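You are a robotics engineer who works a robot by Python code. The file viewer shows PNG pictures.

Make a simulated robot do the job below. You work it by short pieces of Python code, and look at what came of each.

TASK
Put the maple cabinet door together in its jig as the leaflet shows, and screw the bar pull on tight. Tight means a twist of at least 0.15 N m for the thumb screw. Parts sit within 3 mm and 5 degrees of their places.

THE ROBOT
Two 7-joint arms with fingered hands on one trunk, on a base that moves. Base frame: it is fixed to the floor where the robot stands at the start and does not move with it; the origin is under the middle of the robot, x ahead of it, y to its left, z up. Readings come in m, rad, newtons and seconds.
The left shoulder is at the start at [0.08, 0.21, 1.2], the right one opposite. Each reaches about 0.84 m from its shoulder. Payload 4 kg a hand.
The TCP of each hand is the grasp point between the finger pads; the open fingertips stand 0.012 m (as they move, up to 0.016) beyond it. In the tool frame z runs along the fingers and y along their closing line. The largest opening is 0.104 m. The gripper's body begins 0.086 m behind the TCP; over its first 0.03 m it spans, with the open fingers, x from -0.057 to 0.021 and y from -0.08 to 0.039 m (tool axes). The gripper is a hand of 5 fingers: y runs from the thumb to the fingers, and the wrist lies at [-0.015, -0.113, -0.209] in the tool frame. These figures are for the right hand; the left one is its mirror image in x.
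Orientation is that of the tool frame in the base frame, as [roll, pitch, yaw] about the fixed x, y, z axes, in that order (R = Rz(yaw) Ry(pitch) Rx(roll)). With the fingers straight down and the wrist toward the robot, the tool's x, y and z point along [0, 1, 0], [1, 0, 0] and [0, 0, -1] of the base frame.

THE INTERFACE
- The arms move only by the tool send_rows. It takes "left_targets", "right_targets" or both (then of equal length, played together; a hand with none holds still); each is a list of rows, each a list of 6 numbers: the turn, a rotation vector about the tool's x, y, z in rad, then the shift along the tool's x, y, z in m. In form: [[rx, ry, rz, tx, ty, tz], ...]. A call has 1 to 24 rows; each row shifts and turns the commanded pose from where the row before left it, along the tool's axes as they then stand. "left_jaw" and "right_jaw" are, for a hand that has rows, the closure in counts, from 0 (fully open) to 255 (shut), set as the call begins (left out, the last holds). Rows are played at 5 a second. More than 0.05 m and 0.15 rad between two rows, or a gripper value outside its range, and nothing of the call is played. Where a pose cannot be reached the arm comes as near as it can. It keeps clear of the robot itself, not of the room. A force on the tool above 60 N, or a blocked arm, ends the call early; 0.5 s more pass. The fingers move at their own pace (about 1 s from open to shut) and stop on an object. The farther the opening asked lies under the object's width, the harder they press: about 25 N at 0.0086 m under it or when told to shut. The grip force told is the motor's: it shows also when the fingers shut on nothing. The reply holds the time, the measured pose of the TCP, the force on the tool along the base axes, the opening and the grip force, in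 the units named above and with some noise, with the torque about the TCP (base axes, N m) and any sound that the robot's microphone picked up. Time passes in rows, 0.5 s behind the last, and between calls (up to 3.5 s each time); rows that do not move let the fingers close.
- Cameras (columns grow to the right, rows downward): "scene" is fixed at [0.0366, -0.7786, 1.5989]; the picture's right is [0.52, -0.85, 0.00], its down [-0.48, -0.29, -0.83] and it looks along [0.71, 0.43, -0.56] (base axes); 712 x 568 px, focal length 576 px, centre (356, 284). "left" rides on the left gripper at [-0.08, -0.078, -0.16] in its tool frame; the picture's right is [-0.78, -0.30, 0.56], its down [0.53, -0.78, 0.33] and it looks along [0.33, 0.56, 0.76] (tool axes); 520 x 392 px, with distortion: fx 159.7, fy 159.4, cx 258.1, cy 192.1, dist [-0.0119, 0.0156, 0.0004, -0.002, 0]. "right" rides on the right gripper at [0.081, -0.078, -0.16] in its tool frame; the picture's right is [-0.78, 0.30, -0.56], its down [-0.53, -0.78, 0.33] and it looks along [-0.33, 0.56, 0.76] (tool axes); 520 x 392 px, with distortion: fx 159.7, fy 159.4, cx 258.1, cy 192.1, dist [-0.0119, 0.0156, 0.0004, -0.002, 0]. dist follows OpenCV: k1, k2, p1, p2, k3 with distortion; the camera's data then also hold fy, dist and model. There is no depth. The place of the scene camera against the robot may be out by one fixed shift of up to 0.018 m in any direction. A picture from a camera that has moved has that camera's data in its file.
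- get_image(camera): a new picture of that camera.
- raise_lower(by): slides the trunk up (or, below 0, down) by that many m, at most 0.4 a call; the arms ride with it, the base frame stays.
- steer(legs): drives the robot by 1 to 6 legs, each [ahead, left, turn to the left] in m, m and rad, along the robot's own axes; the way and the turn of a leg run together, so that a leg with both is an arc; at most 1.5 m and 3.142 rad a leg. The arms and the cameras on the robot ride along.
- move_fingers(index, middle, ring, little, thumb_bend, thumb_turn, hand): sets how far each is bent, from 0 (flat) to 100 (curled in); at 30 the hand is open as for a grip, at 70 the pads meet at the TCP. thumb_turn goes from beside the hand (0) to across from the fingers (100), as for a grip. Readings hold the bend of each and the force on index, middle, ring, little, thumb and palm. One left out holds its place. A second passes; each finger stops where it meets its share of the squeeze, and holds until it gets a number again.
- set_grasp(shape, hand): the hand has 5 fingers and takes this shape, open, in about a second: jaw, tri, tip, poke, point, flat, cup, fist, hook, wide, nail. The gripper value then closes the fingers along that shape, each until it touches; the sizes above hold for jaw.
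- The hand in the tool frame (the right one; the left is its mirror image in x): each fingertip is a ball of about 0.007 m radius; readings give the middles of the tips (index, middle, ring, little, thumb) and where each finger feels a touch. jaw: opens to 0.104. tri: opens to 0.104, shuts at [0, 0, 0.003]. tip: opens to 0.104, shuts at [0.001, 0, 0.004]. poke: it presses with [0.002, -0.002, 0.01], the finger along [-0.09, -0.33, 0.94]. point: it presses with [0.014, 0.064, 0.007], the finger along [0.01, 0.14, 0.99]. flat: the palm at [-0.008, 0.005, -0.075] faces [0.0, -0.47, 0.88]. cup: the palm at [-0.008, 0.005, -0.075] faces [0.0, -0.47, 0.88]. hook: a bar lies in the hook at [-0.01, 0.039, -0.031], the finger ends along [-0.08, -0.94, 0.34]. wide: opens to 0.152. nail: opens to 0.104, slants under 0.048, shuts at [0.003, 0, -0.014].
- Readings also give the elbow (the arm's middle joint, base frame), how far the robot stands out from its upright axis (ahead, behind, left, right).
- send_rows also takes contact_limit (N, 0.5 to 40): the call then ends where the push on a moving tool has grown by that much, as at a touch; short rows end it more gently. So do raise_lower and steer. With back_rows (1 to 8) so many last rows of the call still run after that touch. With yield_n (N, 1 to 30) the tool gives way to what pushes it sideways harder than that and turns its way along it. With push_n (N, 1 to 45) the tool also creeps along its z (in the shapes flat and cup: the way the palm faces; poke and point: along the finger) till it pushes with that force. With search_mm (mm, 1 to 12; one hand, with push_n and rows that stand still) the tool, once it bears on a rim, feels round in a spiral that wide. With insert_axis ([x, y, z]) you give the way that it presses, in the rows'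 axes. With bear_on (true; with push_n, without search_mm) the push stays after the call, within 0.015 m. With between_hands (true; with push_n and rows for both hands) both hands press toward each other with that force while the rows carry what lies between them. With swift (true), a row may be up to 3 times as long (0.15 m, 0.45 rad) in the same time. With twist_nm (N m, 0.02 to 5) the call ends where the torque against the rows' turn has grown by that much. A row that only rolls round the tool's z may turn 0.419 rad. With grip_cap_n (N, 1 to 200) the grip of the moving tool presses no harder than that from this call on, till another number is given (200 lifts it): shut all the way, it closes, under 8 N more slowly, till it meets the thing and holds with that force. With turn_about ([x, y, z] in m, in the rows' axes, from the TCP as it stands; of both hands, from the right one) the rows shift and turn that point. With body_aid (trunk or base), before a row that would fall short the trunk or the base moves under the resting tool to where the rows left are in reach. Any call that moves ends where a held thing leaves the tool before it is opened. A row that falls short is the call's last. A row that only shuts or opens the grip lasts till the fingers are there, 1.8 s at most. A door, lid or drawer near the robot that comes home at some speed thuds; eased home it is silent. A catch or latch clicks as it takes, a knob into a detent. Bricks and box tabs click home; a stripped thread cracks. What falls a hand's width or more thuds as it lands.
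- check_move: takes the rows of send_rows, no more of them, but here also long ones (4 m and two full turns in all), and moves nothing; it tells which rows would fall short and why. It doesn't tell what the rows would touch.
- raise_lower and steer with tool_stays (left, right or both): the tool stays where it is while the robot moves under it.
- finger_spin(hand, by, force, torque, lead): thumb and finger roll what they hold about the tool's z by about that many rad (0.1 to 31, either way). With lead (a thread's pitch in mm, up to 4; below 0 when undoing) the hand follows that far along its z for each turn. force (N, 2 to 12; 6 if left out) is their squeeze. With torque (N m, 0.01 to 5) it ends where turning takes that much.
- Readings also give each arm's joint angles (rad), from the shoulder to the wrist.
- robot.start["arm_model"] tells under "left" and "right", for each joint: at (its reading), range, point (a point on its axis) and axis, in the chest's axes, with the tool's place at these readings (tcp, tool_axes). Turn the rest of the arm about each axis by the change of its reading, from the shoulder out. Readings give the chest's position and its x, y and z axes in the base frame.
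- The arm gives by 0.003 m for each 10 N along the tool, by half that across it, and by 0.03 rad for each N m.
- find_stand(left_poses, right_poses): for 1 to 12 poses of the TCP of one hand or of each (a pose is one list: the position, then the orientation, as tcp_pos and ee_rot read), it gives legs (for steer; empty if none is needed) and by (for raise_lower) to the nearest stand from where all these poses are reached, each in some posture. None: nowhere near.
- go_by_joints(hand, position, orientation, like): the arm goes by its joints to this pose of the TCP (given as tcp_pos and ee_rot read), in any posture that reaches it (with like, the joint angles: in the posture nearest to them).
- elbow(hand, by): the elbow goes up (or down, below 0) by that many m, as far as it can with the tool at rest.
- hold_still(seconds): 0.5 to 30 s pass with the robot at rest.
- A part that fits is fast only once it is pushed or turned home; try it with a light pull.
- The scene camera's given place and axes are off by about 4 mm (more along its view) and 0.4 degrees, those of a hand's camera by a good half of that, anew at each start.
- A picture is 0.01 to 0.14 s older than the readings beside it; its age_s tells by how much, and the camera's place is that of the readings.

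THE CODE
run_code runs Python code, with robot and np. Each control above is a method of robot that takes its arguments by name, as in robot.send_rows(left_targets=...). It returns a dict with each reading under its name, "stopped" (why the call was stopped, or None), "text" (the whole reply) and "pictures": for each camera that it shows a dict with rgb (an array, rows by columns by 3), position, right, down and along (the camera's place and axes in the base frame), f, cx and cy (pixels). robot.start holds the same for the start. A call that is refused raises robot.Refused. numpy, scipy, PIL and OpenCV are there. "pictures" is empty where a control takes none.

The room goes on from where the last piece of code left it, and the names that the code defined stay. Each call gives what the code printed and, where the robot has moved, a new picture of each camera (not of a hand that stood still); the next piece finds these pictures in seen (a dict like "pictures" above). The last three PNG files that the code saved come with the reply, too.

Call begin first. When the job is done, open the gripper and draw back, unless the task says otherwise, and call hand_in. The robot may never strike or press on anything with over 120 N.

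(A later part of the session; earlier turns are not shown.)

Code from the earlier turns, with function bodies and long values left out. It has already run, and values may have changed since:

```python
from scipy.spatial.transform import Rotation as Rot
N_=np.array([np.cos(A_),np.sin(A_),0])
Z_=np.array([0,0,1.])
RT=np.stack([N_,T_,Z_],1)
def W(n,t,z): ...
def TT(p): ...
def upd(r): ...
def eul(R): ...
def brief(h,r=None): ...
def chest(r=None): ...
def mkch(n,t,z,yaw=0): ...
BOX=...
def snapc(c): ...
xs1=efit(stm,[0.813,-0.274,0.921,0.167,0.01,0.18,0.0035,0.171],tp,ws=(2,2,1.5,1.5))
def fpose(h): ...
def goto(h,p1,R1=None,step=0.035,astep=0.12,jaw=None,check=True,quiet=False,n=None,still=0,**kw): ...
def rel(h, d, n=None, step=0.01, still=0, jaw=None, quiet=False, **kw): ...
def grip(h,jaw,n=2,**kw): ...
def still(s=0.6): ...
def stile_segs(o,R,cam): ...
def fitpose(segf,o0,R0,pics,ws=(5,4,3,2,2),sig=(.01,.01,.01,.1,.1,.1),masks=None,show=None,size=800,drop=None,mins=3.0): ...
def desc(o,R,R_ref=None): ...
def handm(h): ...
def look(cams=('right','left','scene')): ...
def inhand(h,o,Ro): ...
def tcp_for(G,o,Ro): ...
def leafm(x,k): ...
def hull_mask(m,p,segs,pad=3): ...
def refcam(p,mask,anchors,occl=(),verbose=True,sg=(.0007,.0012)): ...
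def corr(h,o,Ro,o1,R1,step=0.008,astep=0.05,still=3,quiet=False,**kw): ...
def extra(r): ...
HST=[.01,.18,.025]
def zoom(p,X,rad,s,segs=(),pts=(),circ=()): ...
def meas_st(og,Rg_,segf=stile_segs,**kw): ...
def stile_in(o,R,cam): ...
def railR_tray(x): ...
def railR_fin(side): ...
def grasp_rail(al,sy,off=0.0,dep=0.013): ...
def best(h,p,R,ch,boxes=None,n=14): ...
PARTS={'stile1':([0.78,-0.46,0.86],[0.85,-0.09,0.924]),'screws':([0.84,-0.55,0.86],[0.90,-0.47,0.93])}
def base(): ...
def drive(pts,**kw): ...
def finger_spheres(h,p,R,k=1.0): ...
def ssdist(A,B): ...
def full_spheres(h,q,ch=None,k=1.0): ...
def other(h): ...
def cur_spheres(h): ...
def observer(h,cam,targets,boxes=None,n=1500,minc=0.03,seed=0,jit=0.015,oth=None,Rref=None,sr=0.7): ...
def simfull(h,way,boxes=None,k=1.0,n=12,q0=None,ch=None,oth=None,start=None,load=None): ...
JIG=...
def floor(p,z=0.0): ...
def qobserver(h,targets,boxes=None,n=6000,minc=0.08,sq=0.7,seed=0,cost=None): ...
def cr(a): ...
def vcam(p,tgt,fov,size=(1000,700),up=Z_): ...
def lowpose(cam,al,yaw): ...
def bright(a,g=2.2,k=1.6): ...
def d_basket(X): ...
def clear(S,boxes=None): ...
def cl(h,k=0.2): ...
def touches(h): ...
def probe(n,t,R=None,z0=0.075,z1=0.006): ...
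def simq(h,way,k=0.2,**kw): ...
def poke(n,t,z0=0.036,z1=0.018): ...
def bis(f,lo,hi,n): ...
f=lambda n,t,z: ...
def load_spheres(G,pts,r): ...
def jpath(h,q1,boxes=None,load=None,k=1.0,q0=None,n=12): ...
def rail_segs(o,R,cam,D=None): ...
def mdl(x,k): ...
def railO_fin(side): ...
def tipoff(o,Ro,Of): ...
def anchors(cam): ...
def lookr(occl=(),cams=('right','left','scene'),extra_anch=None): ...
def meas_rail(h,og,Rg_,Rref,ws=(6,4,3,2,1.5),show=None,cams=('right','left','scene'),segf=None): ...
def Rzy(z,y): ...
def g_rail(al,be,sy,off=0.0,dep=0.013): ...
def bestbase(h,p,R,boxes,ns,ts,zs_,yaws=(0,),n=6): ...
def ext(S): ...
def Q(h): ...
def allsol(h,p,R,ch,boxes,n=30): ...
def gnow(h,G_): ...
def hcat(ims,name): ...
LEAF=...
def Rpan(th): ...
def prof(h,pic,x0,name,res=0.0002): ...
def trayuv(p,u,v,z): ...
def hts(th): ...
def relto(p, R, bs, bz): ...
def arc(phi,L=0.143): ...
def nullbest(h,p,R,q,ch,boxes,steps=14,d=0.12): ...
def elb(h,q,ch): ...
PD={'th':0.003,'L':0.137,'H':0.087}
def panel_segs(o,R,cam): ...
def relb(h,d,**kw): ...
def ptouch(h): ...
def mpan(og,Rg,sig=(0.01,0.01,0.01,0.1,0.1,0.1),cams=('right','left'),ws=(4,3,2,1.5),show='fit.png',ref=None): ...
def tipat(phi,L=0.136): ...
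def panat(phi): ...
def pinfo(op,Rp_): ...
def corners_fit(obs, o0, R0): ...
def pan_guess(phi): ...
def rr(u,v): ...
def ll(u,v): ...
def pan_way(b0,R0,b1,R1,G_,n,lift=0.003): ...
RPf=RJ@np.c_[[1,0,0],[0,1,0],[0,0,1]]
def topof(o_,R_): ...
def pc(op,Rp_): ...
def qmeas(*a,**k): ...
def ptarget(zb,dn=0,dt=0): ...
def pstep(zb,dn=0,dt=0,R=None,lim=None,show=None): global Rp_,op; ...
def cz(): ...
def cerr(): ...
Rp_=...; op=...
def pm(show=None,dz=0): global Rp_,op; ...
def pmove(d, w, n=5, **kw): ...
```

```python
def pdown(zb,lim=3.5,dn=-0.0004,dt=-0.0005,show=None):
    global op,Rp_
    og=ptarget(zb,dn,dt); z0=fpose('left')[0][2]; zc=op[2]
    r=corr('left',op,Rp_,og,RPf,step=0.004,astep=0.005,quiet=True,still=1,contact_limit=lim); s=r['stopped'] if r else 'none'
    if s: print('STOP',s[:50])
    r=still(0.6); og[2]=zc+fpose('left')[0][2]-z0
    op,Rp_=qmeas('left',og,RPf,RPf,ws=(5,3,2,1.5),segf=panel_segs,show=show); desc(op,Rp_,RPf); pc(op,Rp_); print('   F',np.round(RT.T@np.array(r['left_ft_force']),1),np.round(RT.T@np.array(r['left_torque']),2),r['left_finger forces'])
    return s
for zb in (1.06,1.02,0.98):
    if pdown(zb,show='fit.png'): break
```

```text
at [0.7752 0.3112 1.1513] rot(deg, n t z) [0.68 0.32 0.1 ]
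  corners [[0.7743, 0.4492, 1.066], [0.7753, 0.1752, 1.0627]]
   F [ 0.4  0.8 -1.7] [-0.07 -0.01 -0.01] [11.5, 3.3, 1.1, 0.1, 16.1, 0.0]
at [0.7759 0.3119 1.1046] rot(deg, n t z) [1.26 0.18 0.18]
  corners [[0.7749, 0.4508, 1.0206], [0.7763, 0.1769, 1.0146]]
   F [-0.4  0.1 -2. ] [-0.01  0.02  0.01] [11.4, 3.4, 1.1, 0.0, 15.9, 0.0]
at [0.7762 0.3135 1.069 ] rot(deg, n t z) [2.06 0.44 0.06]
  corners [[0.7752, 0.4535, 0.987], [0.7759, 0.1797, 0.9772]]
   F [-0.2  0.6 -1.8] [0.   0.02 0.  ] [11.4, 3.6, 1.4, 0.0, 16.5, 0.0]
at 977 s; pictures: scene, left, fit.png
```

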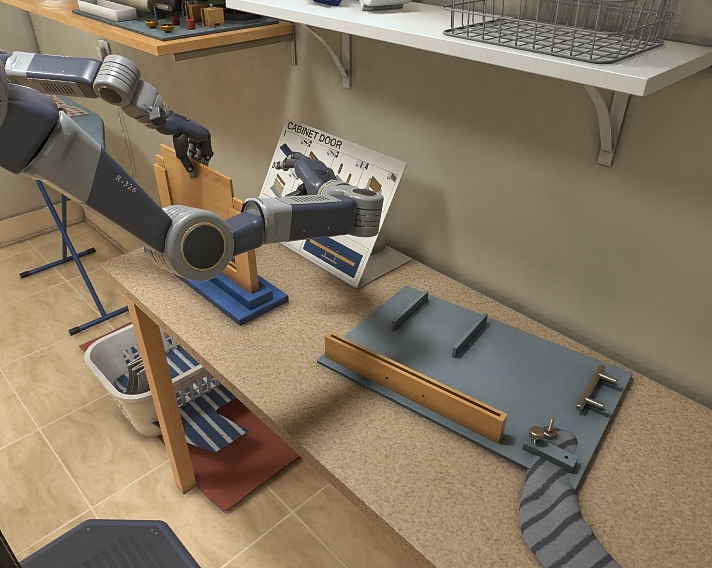

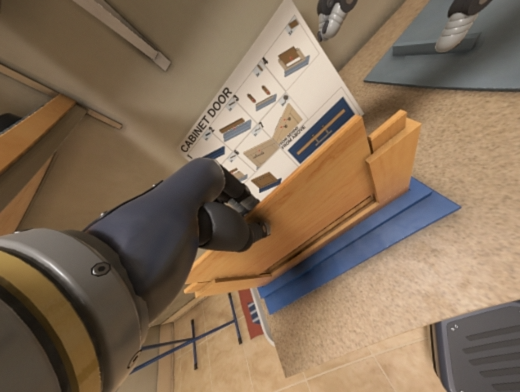

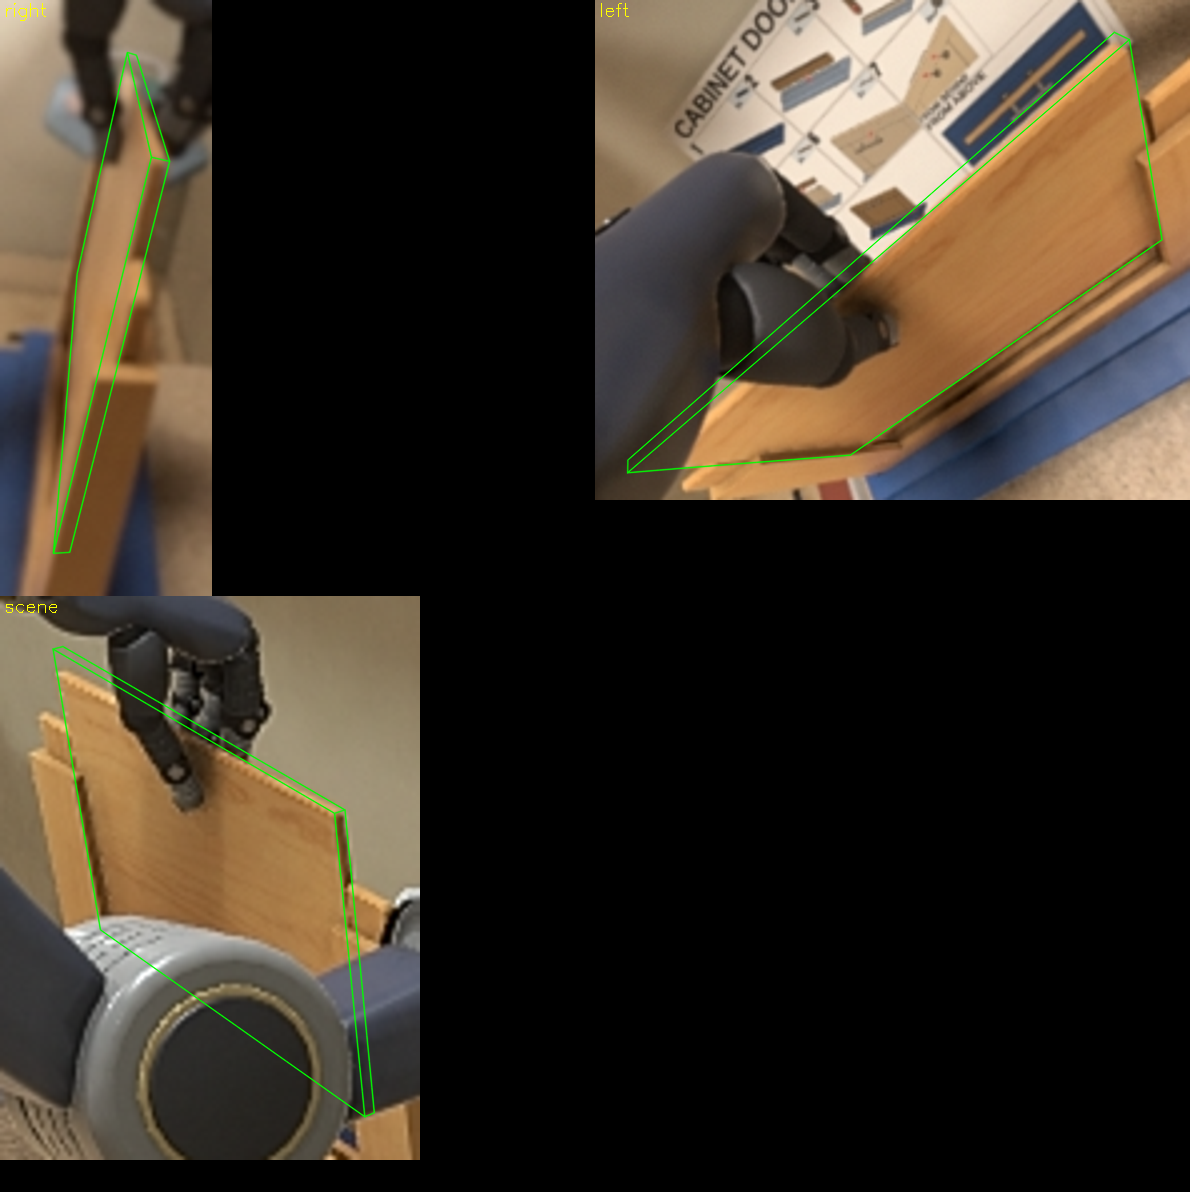

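```python
s_=panel_segs(op,Rp_,snapc('scene')['position']); print(len(s_),s_[0])
def clipz(segs,zmin):
    out=[]
    for s in segs:
        a,b=np.array(s[0]),np.array(s[1])
        if a[2]<zmin and b[2]<zmin: 
            continue
        if a[2]<zmin: a=a+(b-a)*(zmin-a[2])/(b[2]-a[2])
        if b[2]<zmin: b=b+(a-b)*(zmin-b[2])/(a[2]-b[2])
        out.append((a,b)+tuple(s[2:]))
    return out
def panel_top(o_,R_,cam,keep=0.035):
    out=[]
    for s in panel_segs(o_,R_,cam):
        a,b=np.array(s[0]),np.array(s[1]); la,lb=(a-o_)@R_[:,2],(b-o_)@R_[:,2]; m=PD['H']-keep
        if la<m and lb<m: continue
        if la<m: a=a+(b-a)*(m-la)/(lb-la)
        if lb<m: b=b+(a-b)*(m-lb)/(la-lb)
        out.append((a,b)+tuple(s[2:]))
    return out
op,Rp_=meas_rail('left',W(0.7762,0.311,1.064),RPf,RPf,ws=(4,3,2,1.5),segf=panel_top,show='fit.png'); pc(op,Rp_)
print(inhand('left',op,Rp_))
```

```text
12 (array([0.8625, 0.2334, 1.1609]), array([0.8683, 0.2318, 1.1609]))
  refcam [-0.6 -0.5 -0.   0.4 -1.1  0.3] 323 0.2
  refcam [-0.3 -0.1 -0.3  0.6 -0.9 -0.9] 446 0.16
Traceback (most recent call last):
  File "code186", line 21, in <module>
    op,Rp_=meas_rail('left',W(0.7762,0.311,1.064),RPf,RPf,ws=(4,3,2,1.5),segf=panel_top,show='fit.png'); pc(op,Rp_)
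           ~~~~~~~~~^^^^^^^^^^^^^^^^^^^^^^^^^^^^^^^^^^^^^^^^^^^^^^^^^^^^^^^^^^^^^^^^^^^^^^^^^^^^^^^^^^^
  File "code95", line 18, in meas_rail
    o,Ro=fitpose(segf or rail_segs,og,Rg_,pics,masks=masks,ws=ws,show=show,size=600,sig=(.004,.004,.004,.1,.1,.1));desc(o,Ro,Rref);return o,Ro
         ~~~~~~~^^^^^^^^^^^^^^^^^^^^^^^^^^^^^^^^^^^^^^^^^^^^^^^^^^^^^^^^^^^^^^^^^^^^^^^^^^^^^^^^^^^^^^^^^^^^^^^^^^
  File "code186", line 15, in panel_top
    a,b=np.array(s[0]),np.array(s[1]); la,lb=(a-o_)@R_[:,2],(b-o_)@R_[:,2]; m=PD['H']-keep
                 ~^^^
TypeError: 'NoneType' object is not subscriptable
at 977 s; pictures: none, as the robot has not moved
```

```python
def panel_top(o_,R_,cam,keep=0.035):
    out=[]
    for s in panel_segs(o_,R_,cam):
        if s is None: out.append(None); continue
        a,b=np.array(s[0]),np.array(s[1]); la,lb=(a-o_)@R_[:,2],(b-o_)@R_[:,2]; m=PD['H']-keep
        if la<m and lb<m: out.append(None); continue
        if la<m: a=a+(b-a)*(m-la)/(lb-la)
        if lb<m: b=b+(a-b)*(m-lb)/(la-lb)
        out.append((a,b))
    return out
op,Rp_=meas_rail('left',W(0.7762,0.311,1.064),RPf,RPf,ws=(4,3,2,1.5),segf=panel_top,show='fit.png'); pc(op,Rp_)
print(inhand('left',op,Rp_))
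```

```text
refcam [-0.6 -0.5 -0.   0.4 -1.1  0.3] 325 0.2
  refcam [-0.3 -0.1 -0.3  0.6 -0.9 -1. ] 448 0.17
x [ 0.0007  0.0004 -0.0022  0.0018 -0.0012  0.0022] 
sd [0.0013 0.0005 0.0009 0.0067 0.0171 0.0031] {'right': (17, 0.32), 'left': (74, 0.21), 'scene': (22, 0.17)}
at [0.7769 0.3114 1.0618] rot(deg, n t z) [ 0.1  -0.07  0.12]
  corners [[0.7764, 0.4485, 0.975], [0.7775, 0.1745, 0.9745]]
(array([ 0.0008, -0.0015,  0.0608]), array([[ 0.1252,  0.9899,  0.067 ],
       [ 0.9914, -0.1274,  0.0285],
       [ 0.0368,  0.0628, -0.9973]]))
at 977 s; pictures: fit.png
```

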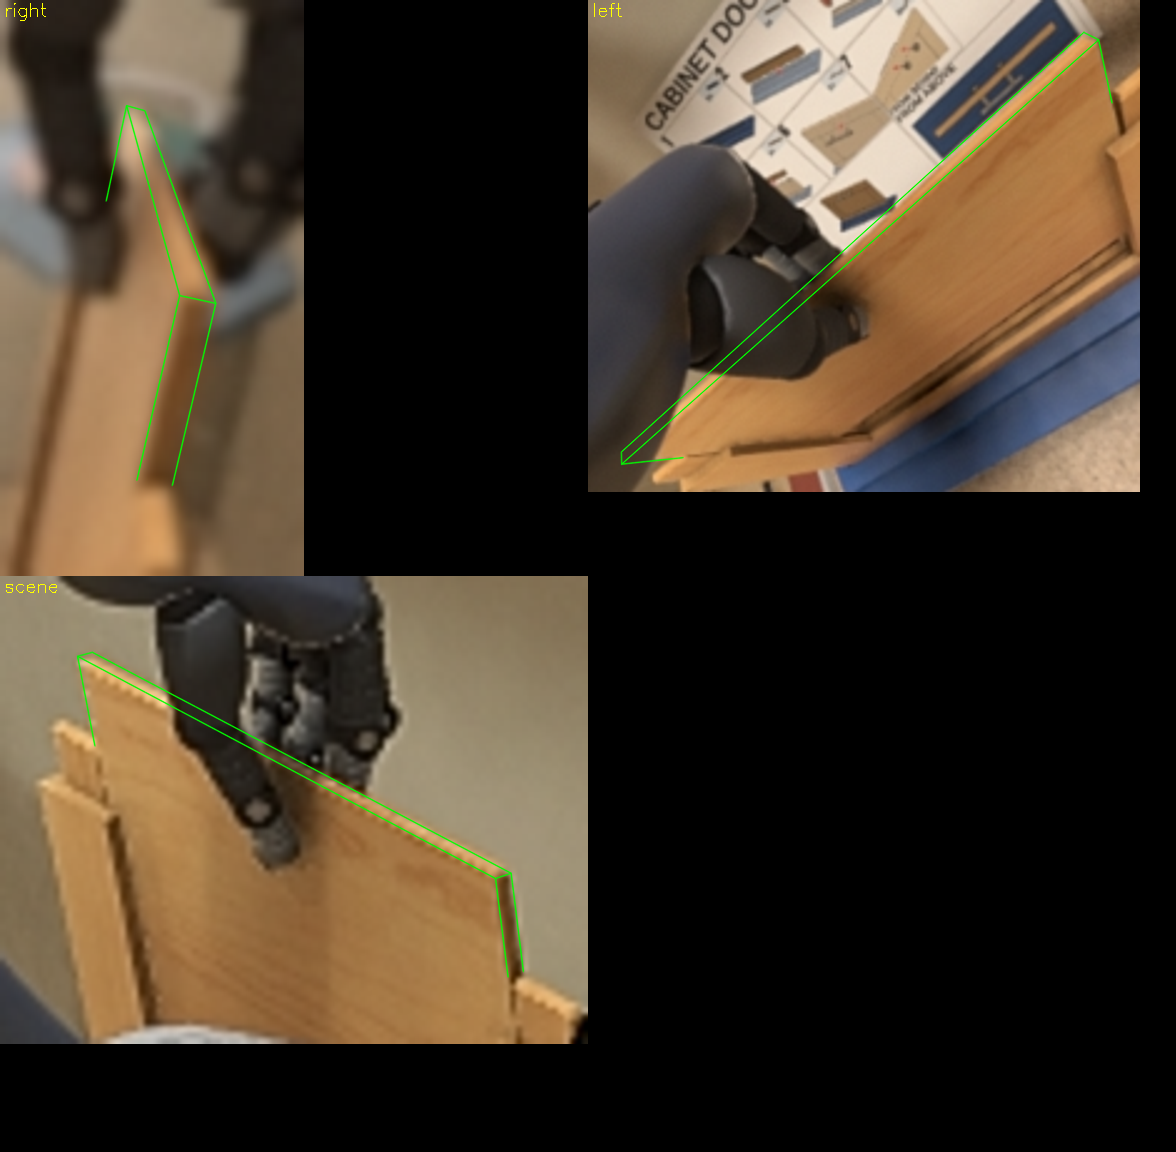

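```python
z0=fpose('left')[0][2]
r=rel('left',[0,0,-0.037],step=0.004,contact_limit=3.5)
if not r['stopped']: r=rel('left',[0,0,-0.02],step=0.0015,still=1,contact_limit=4.5)
r=still(0.6); brief('left'); dz=fpose('left')[0][2]-z0; print(dz)
op,Rp_=meas_rail('left',op+dz*Z_,RPf,RPf,ws=(3,2,1.5),segf=lambda a,b,c: panel_top(a,b,c,0.008),show='fit.png'); pc(op,Rp_)
```

```text
left T [0.7767 0.3066 1.0846] z [ 0.038  0.065 -0.997] y [ 0.992 -0.123  0.03 ] F [-0.7  0.4 -2.3] M [ 0.01  0.02 -0.01] op 0.0 gf 17.7 | stop: None
left T [0.7766 0.3058 1.0724] z [ 0.038  0.065 -0.997] y [ 0.992 -0.123  0.03 ] F [-1.  -0.6 -0.2] M [-0.    0.01  0.  ] op 0.0 gf 17.9 | stop: stopped in row 13 (left hand): the force on the tool changed by as much as was asked; the commanded pose now lies on the row's line, as far along as the tool got
  > stopped in row 13 (left hand): the force on the tool changed by as much as was asked; the commanded pose now lies on the row's line, as far along as the tool got
left T [0.7765 0.3058 1.0724] z [ 0.038  0.065 -0.997] y [ 0.992 -0.123  0.03 ] F [-0.7 -0.6 -0.4] M [-0.01  0.01  0.04] op 0.0 gf 18.2 | stop: None
-0.05049999999999977
  refcam [-0.6 -0.5 -0.1  0.4 -1.3  0.1] 297 0.19
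  refcam [ 0.3 -0.6  0.8  0.4  0.1 -0.4] 386 0.13
x [-0.0017  0.0003 -0.0005  0.008   0.0079  0.0044] 
sd [0.003  0.001  0.0016 0.0137 0.0338 0.0085] {'right': (8, 0.41), 'left': (62, 0.28), 'scene': (2, 0.21)}
at [0.7751 0.3117 1.0108] rot(deg, n t z) [0.46 0.45 0.25]
  corners [[0.7736, 0.4493, 0.9249], [0.7753, 0.1754, 0.9227]]
at 983 s; pictures: scene, left, fit.png
```

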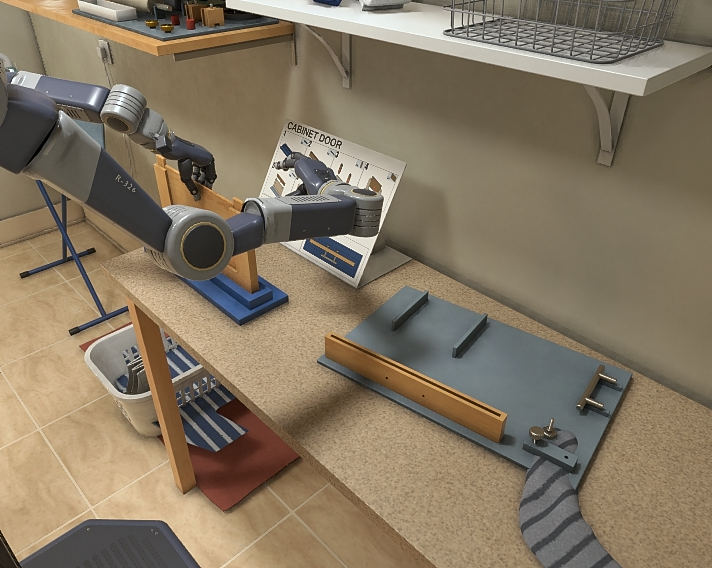

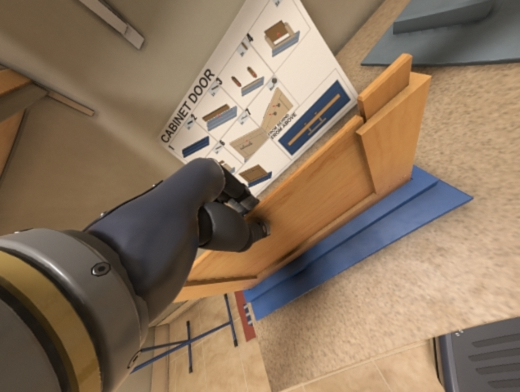

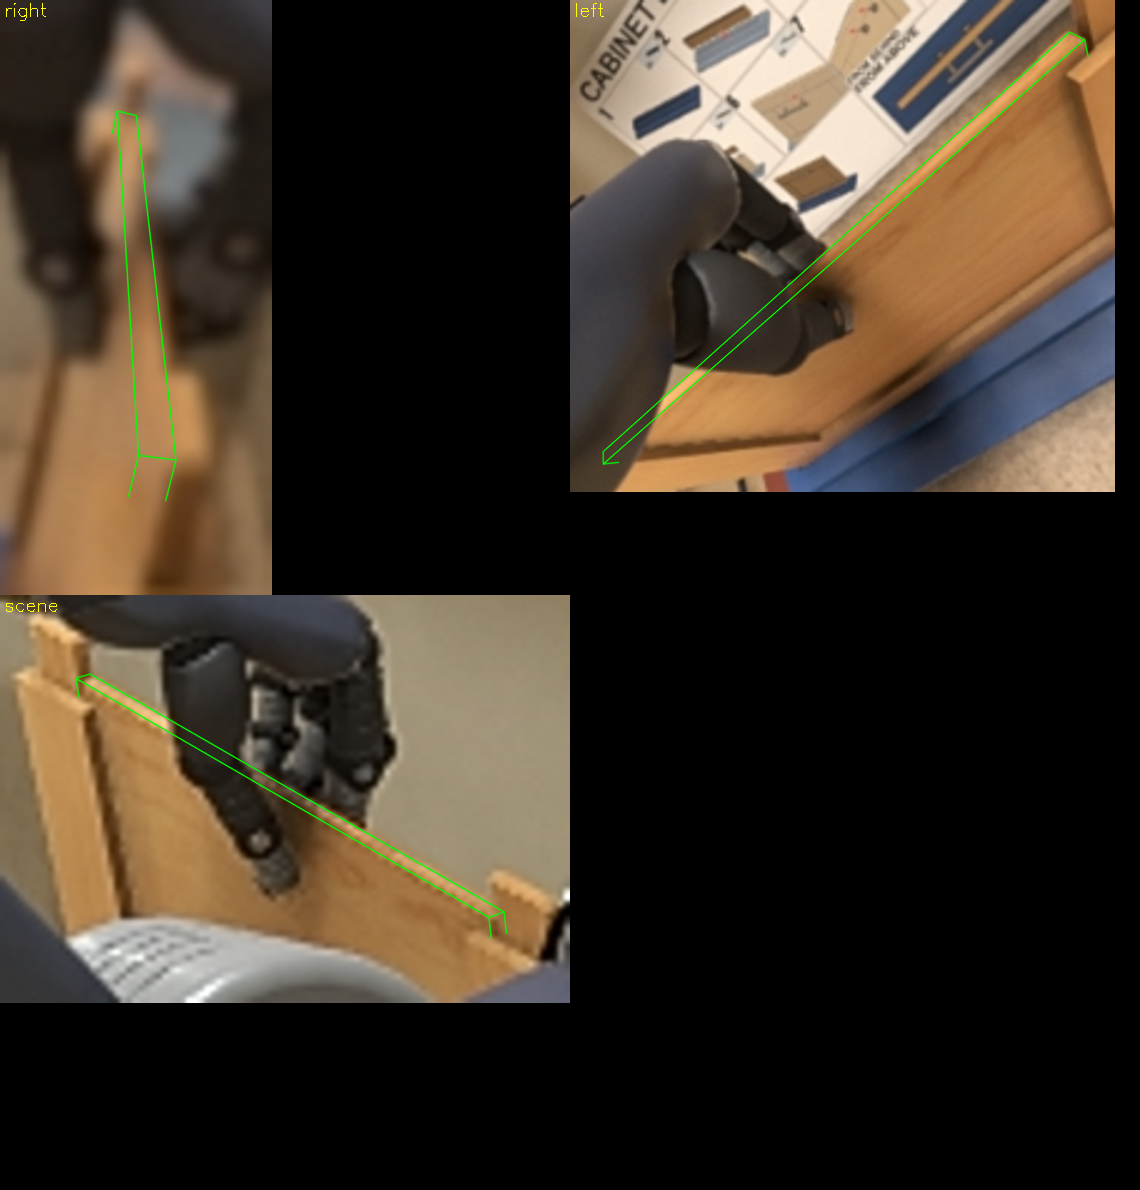

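```python
r=rel('left',[0,0,-0.0015],step=0.0005,still=2,contact_limit=4)
grip('left',150,n=6)
r=rel('left',[0,0,0.05],step=0.008,contact_limit=3)
r=rel('left',[-0.06,0,0.04],step=0.02)
JIG['door']=([0.766,0.131,0.93],[0.788,0.491,1.114])
op,Rp_=meas_rail('left',W(0.7768,0.3112,1.011),RPf,RPf,ws=(3,2,1.5),segf=lambda a,b,c: panel_top(a,b,c,0.008)); pc(op,Rp_)
ps=snapc('scene'); pl=snapc('left'); pr=snapc('right')
hcat([zoom(ps,op,80,4),zoom(pl,op,130,3)],'z.png')
```

```text
left T [0.7767 0.306  1.072 ] z [ 0.039  0.069 -0.997] y [ 0.992 -0.126  0.031] F [-0.5 -1.4  2.9] M [ 0.02  0.01 -0.01] op 0.0 gf 18.0 | stop: None
  > left_mean force (n t z) [ 0.04 -0.59  3.41]
left T [0.7766 0.3061 1.0726] z [ 0.038  0.065 -0.997] y [ 0.992 -0.123  0.03 ] F [-0.1 -0.4  0.3] M [-0.04 -0.   -0.01] op 0.0428 gf 0.0 | stop: None
  fingers [0.1, 0.0, 0.1, 0.1, 0.0, 0.1] bend [53.0, 53.0, 54.0, 54.0, 53.0, 100.0] tips [[-5.1, 29.5, 3.4], [10.6, 29.1, 4.3], [28.1, 29.0, 0.0], [42.0, 31.3, -11.3], [0.9, -28.9, 2.6]]
left T [0.7768 0.3051 1.1189] z [ 0.039  0.067 -0.997] y [ 0.992 -0.124  0.031] F [-1.1 -0.3 -0.2] M [-0.   -0.02 -0.01] op 0.0428 gf 0.0 | stop: None
left T [0.7163 0.3059 1.1593] z [ 0.039  0.067 -0.997] y [ 0.992 -0.124  0.031] F [-0.1  0.4 -0.9] M [0.   0.02 0.  ] op 0.0428 gf 0.0 | stop: None
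  refcam [-0.5 -0.6 -0.2  0.3 -0.7  0.1] 301 0.2
  refcam [-0.5 -0.1  0.7 -0.  -0.7 -0.2] 294 0.12
x [-0.0016  0.0001 -0.0006  0.0164  0.012   0.0152] 
sd [0.0033 0.0012 0.0011 0.0102 0.0392 0.0094] {'right': (15, 0.27), 'left': (47, 0.24), 'scene': (21, 0.3)}
at [0.7752 0.3113 1.0104] rot(deg, n t z) [0.94 0.69 0.87]
  corners [[0.7718, 0.4497, 0.9257], [0.7764, 0.1758, 0.9212]]
at 991 s; pictures: scene, left, z.png
```

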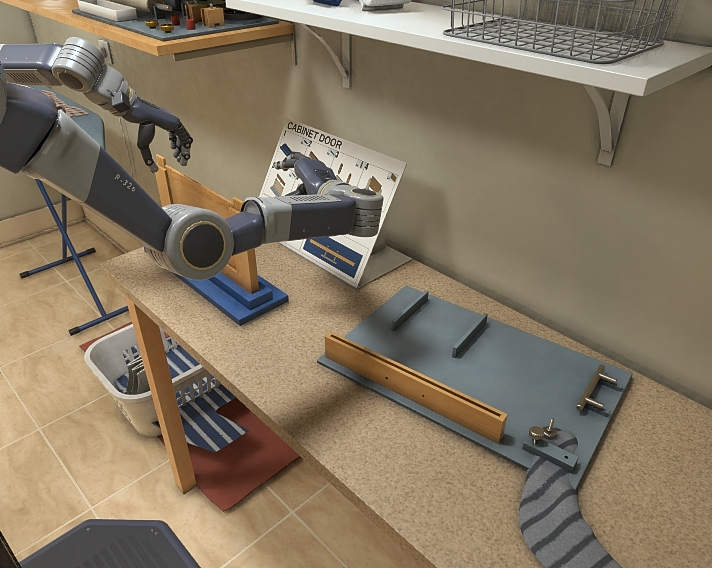

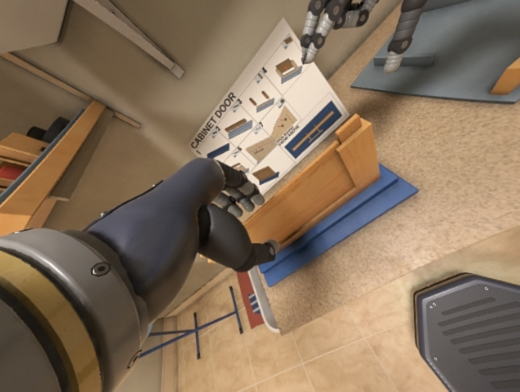

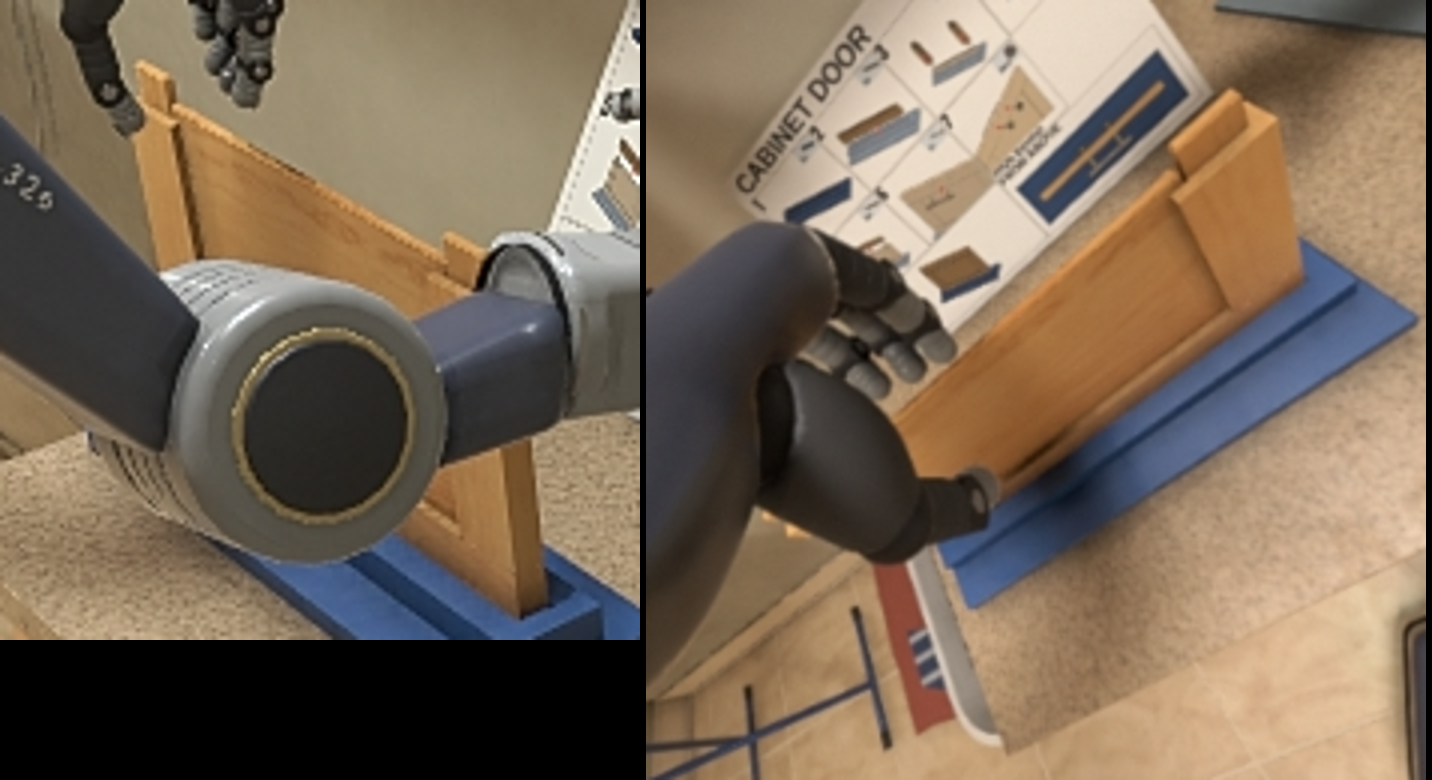

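```python
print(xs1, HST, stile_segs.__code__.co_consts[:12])
ys=xs1[3]; nS=W(np.cos(ys),np.sin(ys),0)-W(0,0,0); tS=np.cross(Z_,nS)
OS1=W(xs1[0],xs1[1],xs1[2]-0.025); RS1=np.c_[nS,tS,Z_]
def g_st(side,dep):   # side=+1: from groove face, -1: from the back face; tool y along part +x
    Rt=Rzy([0,0,-side],[1,0,0]); pt=np.array([0,0,side*(0.025-dep)]); return (-Rt.T@pt,Rt.T)
GA=g_st(1,0.010); GB=g_st(-1,0.010)
pA,RA=tcp_for(GA,OS1,RS1); print(TT(pA),(RT.T@RA).T)
Rx90=Rot.from_rotvec(N_*np.pi/2).as_matrix()
BXs={**BOX,**LEAF,**JIG}
for bs,bz in (((0.2,-0.08),1.3),((0.25,-0.08),1.3),((0.2,-0.08),1.38),((0.15,-0.08),1.3)):
    ch=mkch(bs[0],bs[1],bz)
    OH=W(0.70,bs[1],1.085); RH=Rx90@RT
    print(bs,bz)
    print('  pick',nullbest('right',pA,RA,np.array([0,0.6,0.3,1.2,0,-1.2,0]),ch,{k:v for k,v in BXs.items() if k!='table'},steps=8))
    print('  R ho',nullbest('right',*tcp_for(GA,OH,RH),np.array([0.4,0.4,-0.4,1.4,-0.8,-1.0,0]),ch,BXs,steps=8))
    print('  L ho',nullbest('left',*tcp_for(GB,OH,RH),np.array([-0.4,0.4,0.4,1.4,0.8,-1.0,0]),ch,BXs,steps=8))
print(Q('left'),Q('right'))
```

```text
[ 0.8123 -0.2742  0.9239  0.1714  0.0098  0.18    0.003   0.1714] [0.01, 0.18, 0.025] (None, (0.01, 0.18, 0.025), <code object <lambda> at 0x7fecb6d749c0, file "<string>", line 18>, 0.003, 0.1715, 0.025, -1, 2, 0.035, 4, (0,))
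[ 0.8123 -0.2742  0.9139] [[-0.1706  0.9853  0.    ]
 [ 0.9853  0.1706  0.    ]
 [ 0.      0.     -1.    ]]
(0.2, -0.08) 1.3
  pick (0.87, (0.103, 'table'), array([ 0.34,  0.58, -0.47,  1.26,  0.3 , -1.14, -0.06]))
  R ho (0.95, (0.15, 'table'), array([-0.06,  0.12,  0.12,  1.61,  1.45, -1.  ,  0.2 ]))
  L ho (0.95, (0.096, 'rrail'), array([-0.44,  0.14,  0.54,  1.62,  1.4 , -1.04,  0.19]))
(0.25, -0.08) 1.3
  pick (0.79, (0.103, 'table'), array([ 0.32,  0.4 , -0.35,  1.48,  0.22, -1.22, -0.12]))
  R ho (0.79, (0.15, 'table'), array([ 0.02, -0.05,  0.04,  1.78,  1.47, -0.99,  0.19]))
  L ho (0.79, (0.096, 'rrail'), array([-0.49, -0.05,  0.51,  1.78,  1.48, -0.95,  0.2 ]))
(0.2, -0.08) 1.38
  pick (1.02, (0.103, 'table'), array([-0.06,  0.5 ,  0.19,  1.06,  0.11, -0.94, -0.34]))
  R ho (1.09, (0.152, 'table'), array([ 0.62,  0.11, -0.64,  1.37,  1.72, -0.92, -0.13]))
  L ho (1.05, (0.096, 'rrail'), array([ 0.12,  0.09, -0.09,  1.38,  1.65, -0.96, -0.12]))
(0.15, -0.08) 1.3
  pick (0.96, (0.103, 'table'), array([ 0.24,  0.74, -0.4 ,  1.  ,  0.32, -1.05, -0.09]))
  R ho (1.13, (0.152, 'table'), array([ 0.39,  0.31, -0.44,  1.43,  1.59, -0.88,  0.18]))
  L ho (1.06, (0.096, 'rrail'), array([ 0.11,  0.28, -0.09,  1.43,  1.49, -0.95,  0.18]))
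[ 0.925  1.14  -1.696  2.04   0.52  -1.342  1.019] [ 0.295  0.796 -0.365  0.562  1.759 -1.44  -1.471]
at 991 s; pictures: none, as the robot has not moved
```

```python
rel('left',[-0.04,0,0.04],step=0.02,quiet=True)
rel('right',[-0.03,-0.03,0.08],step=0.02,quiet=True)
drive([(0.18,-0.08,0)])
r=upd(robot.raise_lower(by=-0.09)); print(chest()[0])
r=upd(robot.set_grasp(shape='jaw',hand='right'))
OH=W(0.68,-0.08,1.085); RH=Rx90@RT
pB,RB=tcp_for(GB,OH,RH); pA2,RA2=tcp_for(GA,OH,RH)
wait=(pB+W(-0.06,0.25,0.06)-W(0,0,0),RB)
q,o_=simfull('left',[wait],{**BXs,**PARTS},k=0.5)
q,o_=simfull('right',[(pA+Z_*0.15,RA),(pA+Z_*0.04,RA)],{**BXs,'stile1':PARTS['stile1']},k=1)
```

```text
base [ 0.1772 -0.0851 -0.005 ] z 1.4566 None
   left [0.5986 0.0628 1.1999] clear (0.356, 'wshelf') elbow [0.4  0.36 1.35]
   right [ 0.7351 -0.1814  1.2051] clear (0.22, 'wshelf') elbow [ 0.41 -0.38  1.22]
[ 0.1509 -0.1244  1.3671]
  sim [ 1.67  0.68 -1.44  1.4   2.26 -1.24 -0.06] clear (0.09, 'door') other 0.209 err 0.0001 jm 0.16
  sim [ 0.42  0.82 -0.66  1.28  0.45 -1.29  0.08] clear (0.127, 'stile1') other 0.209 err 0.0000 jm 0.56
  sim [ 0.41  0.68 -0.69  1.09  0.4  -0.99  0.02] clear (0.022, 'stile1') other 0.226 err 0.0001 jm 0.74
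at 999 s; pictures: scene, right, left
```

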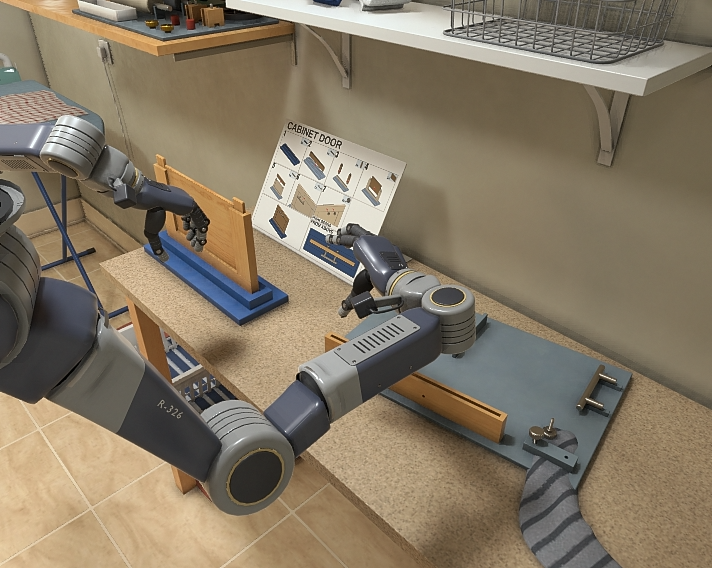

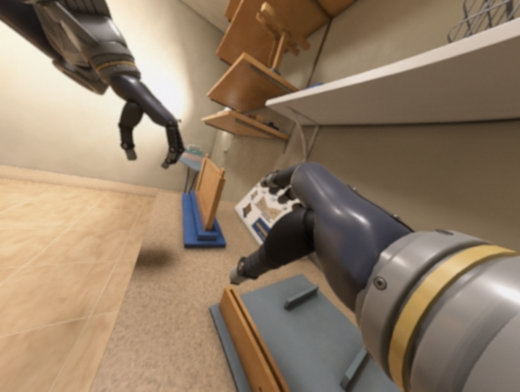

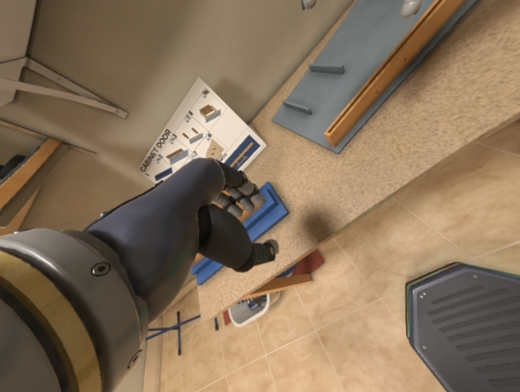

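```python
r=upd(robot.elbow(hand='left',by=-0.13)); print(Q('left'))
wait=(pB+W(-0.05,0.22,0.05)-W(0,0,0),RB)
q,o_=simfull('left',[wait],{**BXs,**PARTS},k=0.5)
if o_[0,0]>0.04 and o_[0,2]<0.002: goto('left',*wait)
goto('right',pA+Z_*0.15,RA,jaw=150)
goto('right',pA+Z_*0.04,RA,still=2)
pics,masks=look()
o1,R1=fitpose(stile_segs,OS1,RS1,pics,ws=(4,3,2,1.5),masks=masks,show='fit.png'); desc(o1,R1,RS1)
```

```text
[ 0.881  0.642 -1.306  2.217  0.293 -1.731  0.567]
  sim [ 1.35  0.32 -0.81  1.42  1.8  -1.47  0.08] clear (0.08, 'door') other 0.207 err 0.0001 jm 0.36
left T [0.6306 0.1544 1.1344] z [ 0.005 -1.     0.001] y [1.    0.005 0.001] F [-1.1  0.   0.4] M [ 0.02 -0.03  0.02] op 0.0428 gf 0.0 | stop: None
right T [ 0.8123 -0.2738  1.0643] z [-0.001  0.001 -1.   ] y [ 0.986  0.165 -0.001] F [0.1 0.9 1. ] M [ 0.02 -0.   -0.01] op 0.0431 gf 0.1 | stop: None
right T [ 0.8113 -0.2731  0.9542] z [ 0.003 -0.004 -1.   ] y [0.984 0.176 0.003] F [ 1.1 -0.1 -0.9] M [ 0.02  0.01 -0.03] op 0.0431 gf 0.1 | stop: None
  > left_mean force (n t z) [ 0.47 -0.62  0.22]
x [ 0.0008  0.0008 -0.0018 -0.0126  0.0059  0.0005] 
sd [0.0002 0.0003 0.0003 0.0022 0.003  0.0012] {'right': (253, 0.16), 'scene': (197, 0.14)}
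at [ 0.8132 -0.2734  0.897 ] rot(deg, n t z) [-0.72  0.34  0.03]
at 1008 s; pictures: scene, right, left, fit.png
```

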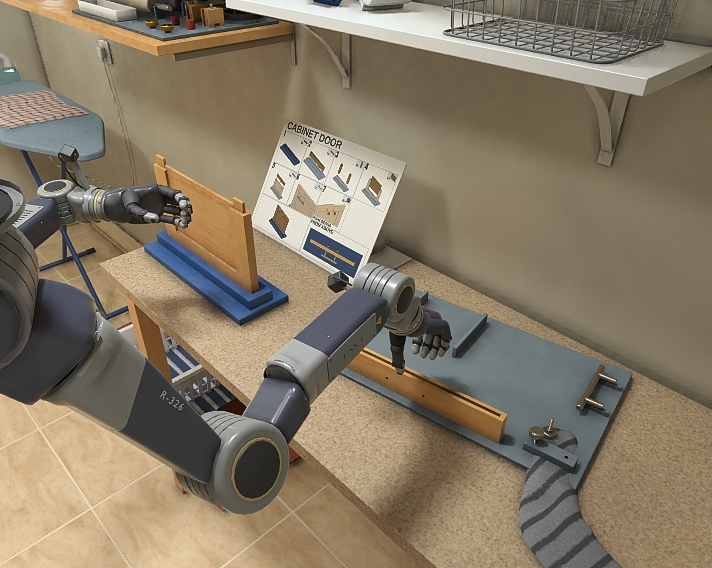

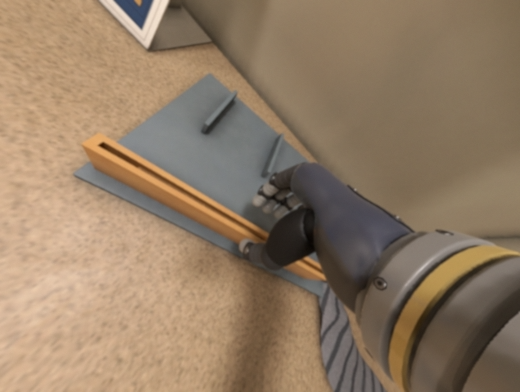

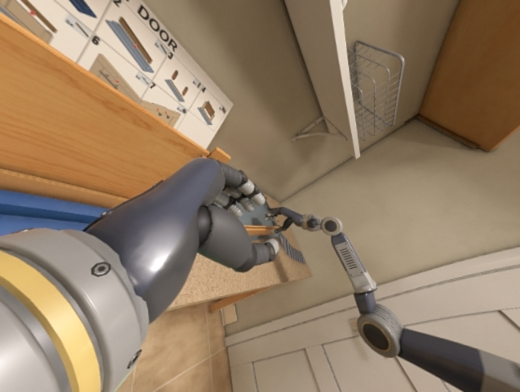

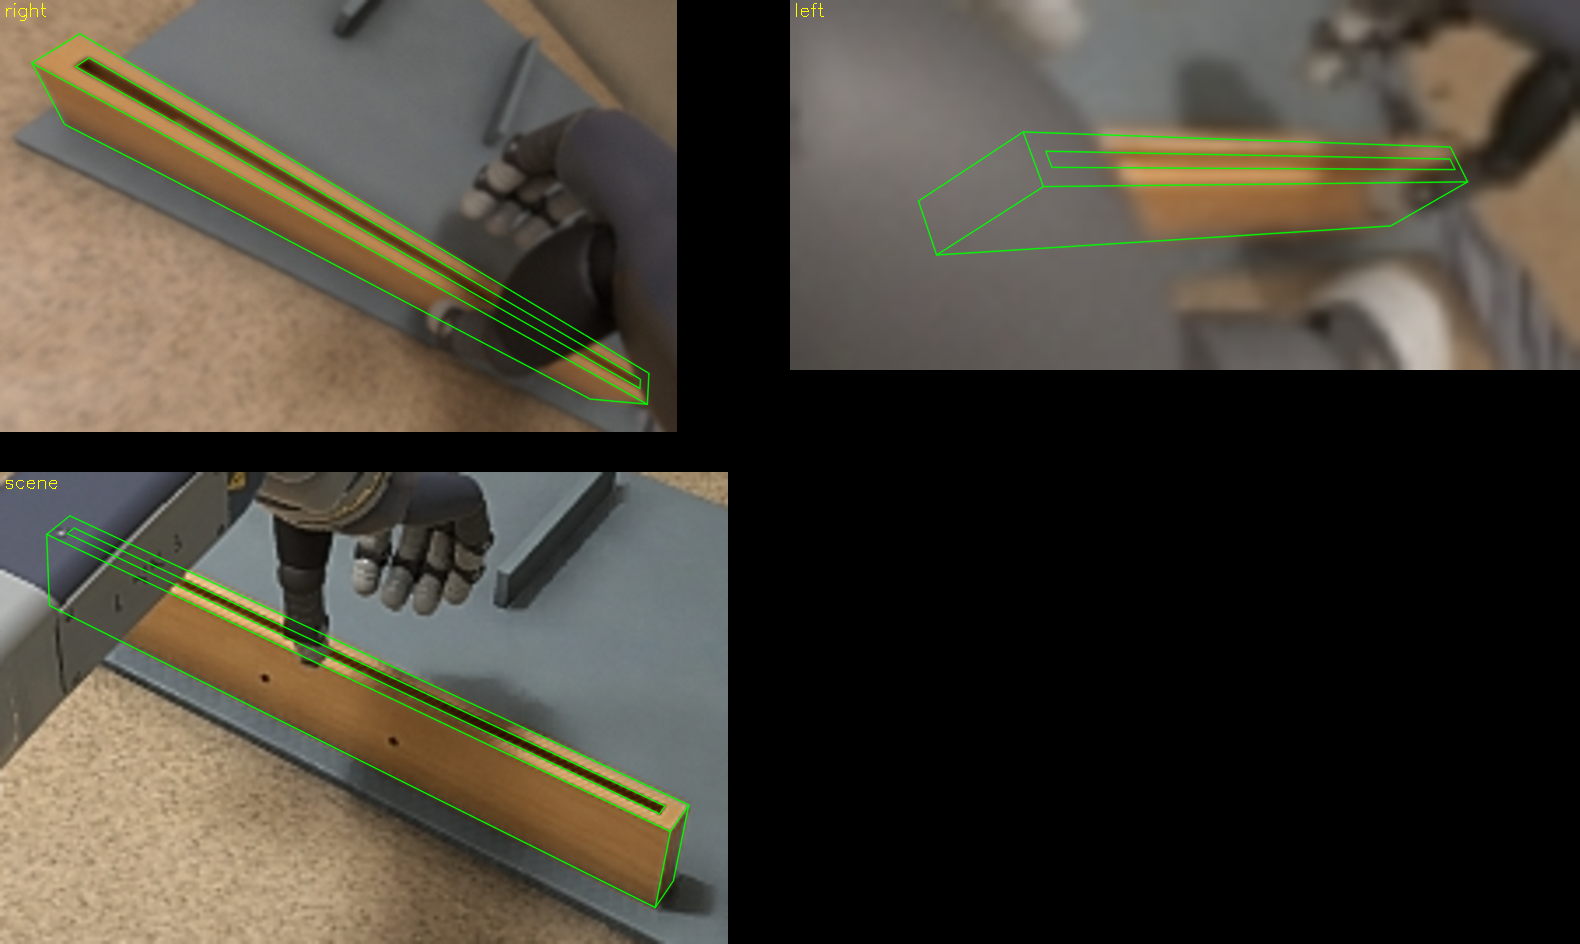

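```python
OS1[2]=0.8972
pA,RA=tcp_for(g_st(1,0.0105),OS1,RS1); RA=Rot.from_rotvec(Z_*0.06).as_matrix()@RA
goto('right',pA,RA,step=0.008,still=2,contact_limit=4)
grip('right',255,n=8); r=still(0.6); ptouch('right')
rel('right',[0,0,0.008],step=0.002,still=4); ptouch('right')
pics,masks=look(('right','scene'))
o1,R1=fitpose(stile_segs,OS1+Z_*0.008,RS1,pics,ws=(6,4,3,2,1.5),masks=masks,show='fit.png'); desc(o1,R1,RS1)
GA=inhand('right',o1,R1); print(GA)
```

```text
right T [ 0.8129 -0.2744  0.9118] z [-0.002  0.004 -1.   ] y [ 0.974  0.226 -0.002] F [ 0.7 -0.1  0.2] M [0.01 0.   0.01] op 0.0431 gf 0.2 | stop: None
right T [ 0.8127 -0.2742  0.9117] z [-0.003  0.005 -1.   ] y [ 0.973  0.229 -0.002] F [-0.1  0.2  0.1] M [0.09 0.04 0.16] op 0.0099 gf 25.2 | stop: None
  fingers [12.1, 6.1, 3.5, 1.1, 22.9, 0.0] bend [66.0, 67.0, 69.0, 70.0, 62.0, 100.0] tips [[5.9, 12.5, 3.4], [-11.1, 10.7, 4.2], [-27.8, 8.8, 0.3], [-42.9, 8.2, -12.1], [-0.5, -17.2, 3.7]]
   ff [12.3, 6.0, 3.4, 1.0, 22.8, 0.0] tips [[5.9, 12.5, 3.4], [-11.1, 10.7, 4.2], [-27.8, 8.8, 0.3], [-42.9, 8.2, -12.1], [1.6, -16.8, 3.4]]
right T [ 0.8132 -0.2735  0.9191] z [-0.003  0.001 -1.   ] y [ 0.974  0.227 -0.003] F [-0.7 -0.2 -2.6] M [ 0.03 -0.    0.  ] op 0.0102 gf 25.1 | stop: None
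  > right_mean force (n t z) [-0.05  0.44 -2.28]
   ff [13.4, 7.1, 3.0, 0.3, 23.9, 0.1] tips [[5.9, 12.5, 3.4], [-10.5, 10.2, 3.8], [-26.5, 9.4, 0.5], [-42.1, 7.9, -12.2], [1.6, -15.8, 3.2]]
x [ 0.0002  0.0017 -0.0017 -0.0152 -0.0005 -0.0518] 
sd [0.0002 0.0003 0.0004 0.002  0.0031 0.0012] {'right': (266, 0.11), 'scene': (147, 0.13)}
at [ 0.8126 -0.2726  0.9035] rot(deg, n t z) [-0.87 -0.03 -2.97]
(array([ 0.0014, -0.0005,  0.0155]), array([[-0.1094,  0.9939,  0.0169],
       [ 0.994 ,  0.1094,  0.0008],
       [-0.0011,  0.0168, -0.9999]]))
at 1015 s; pictures: scene, right, fit.png
```

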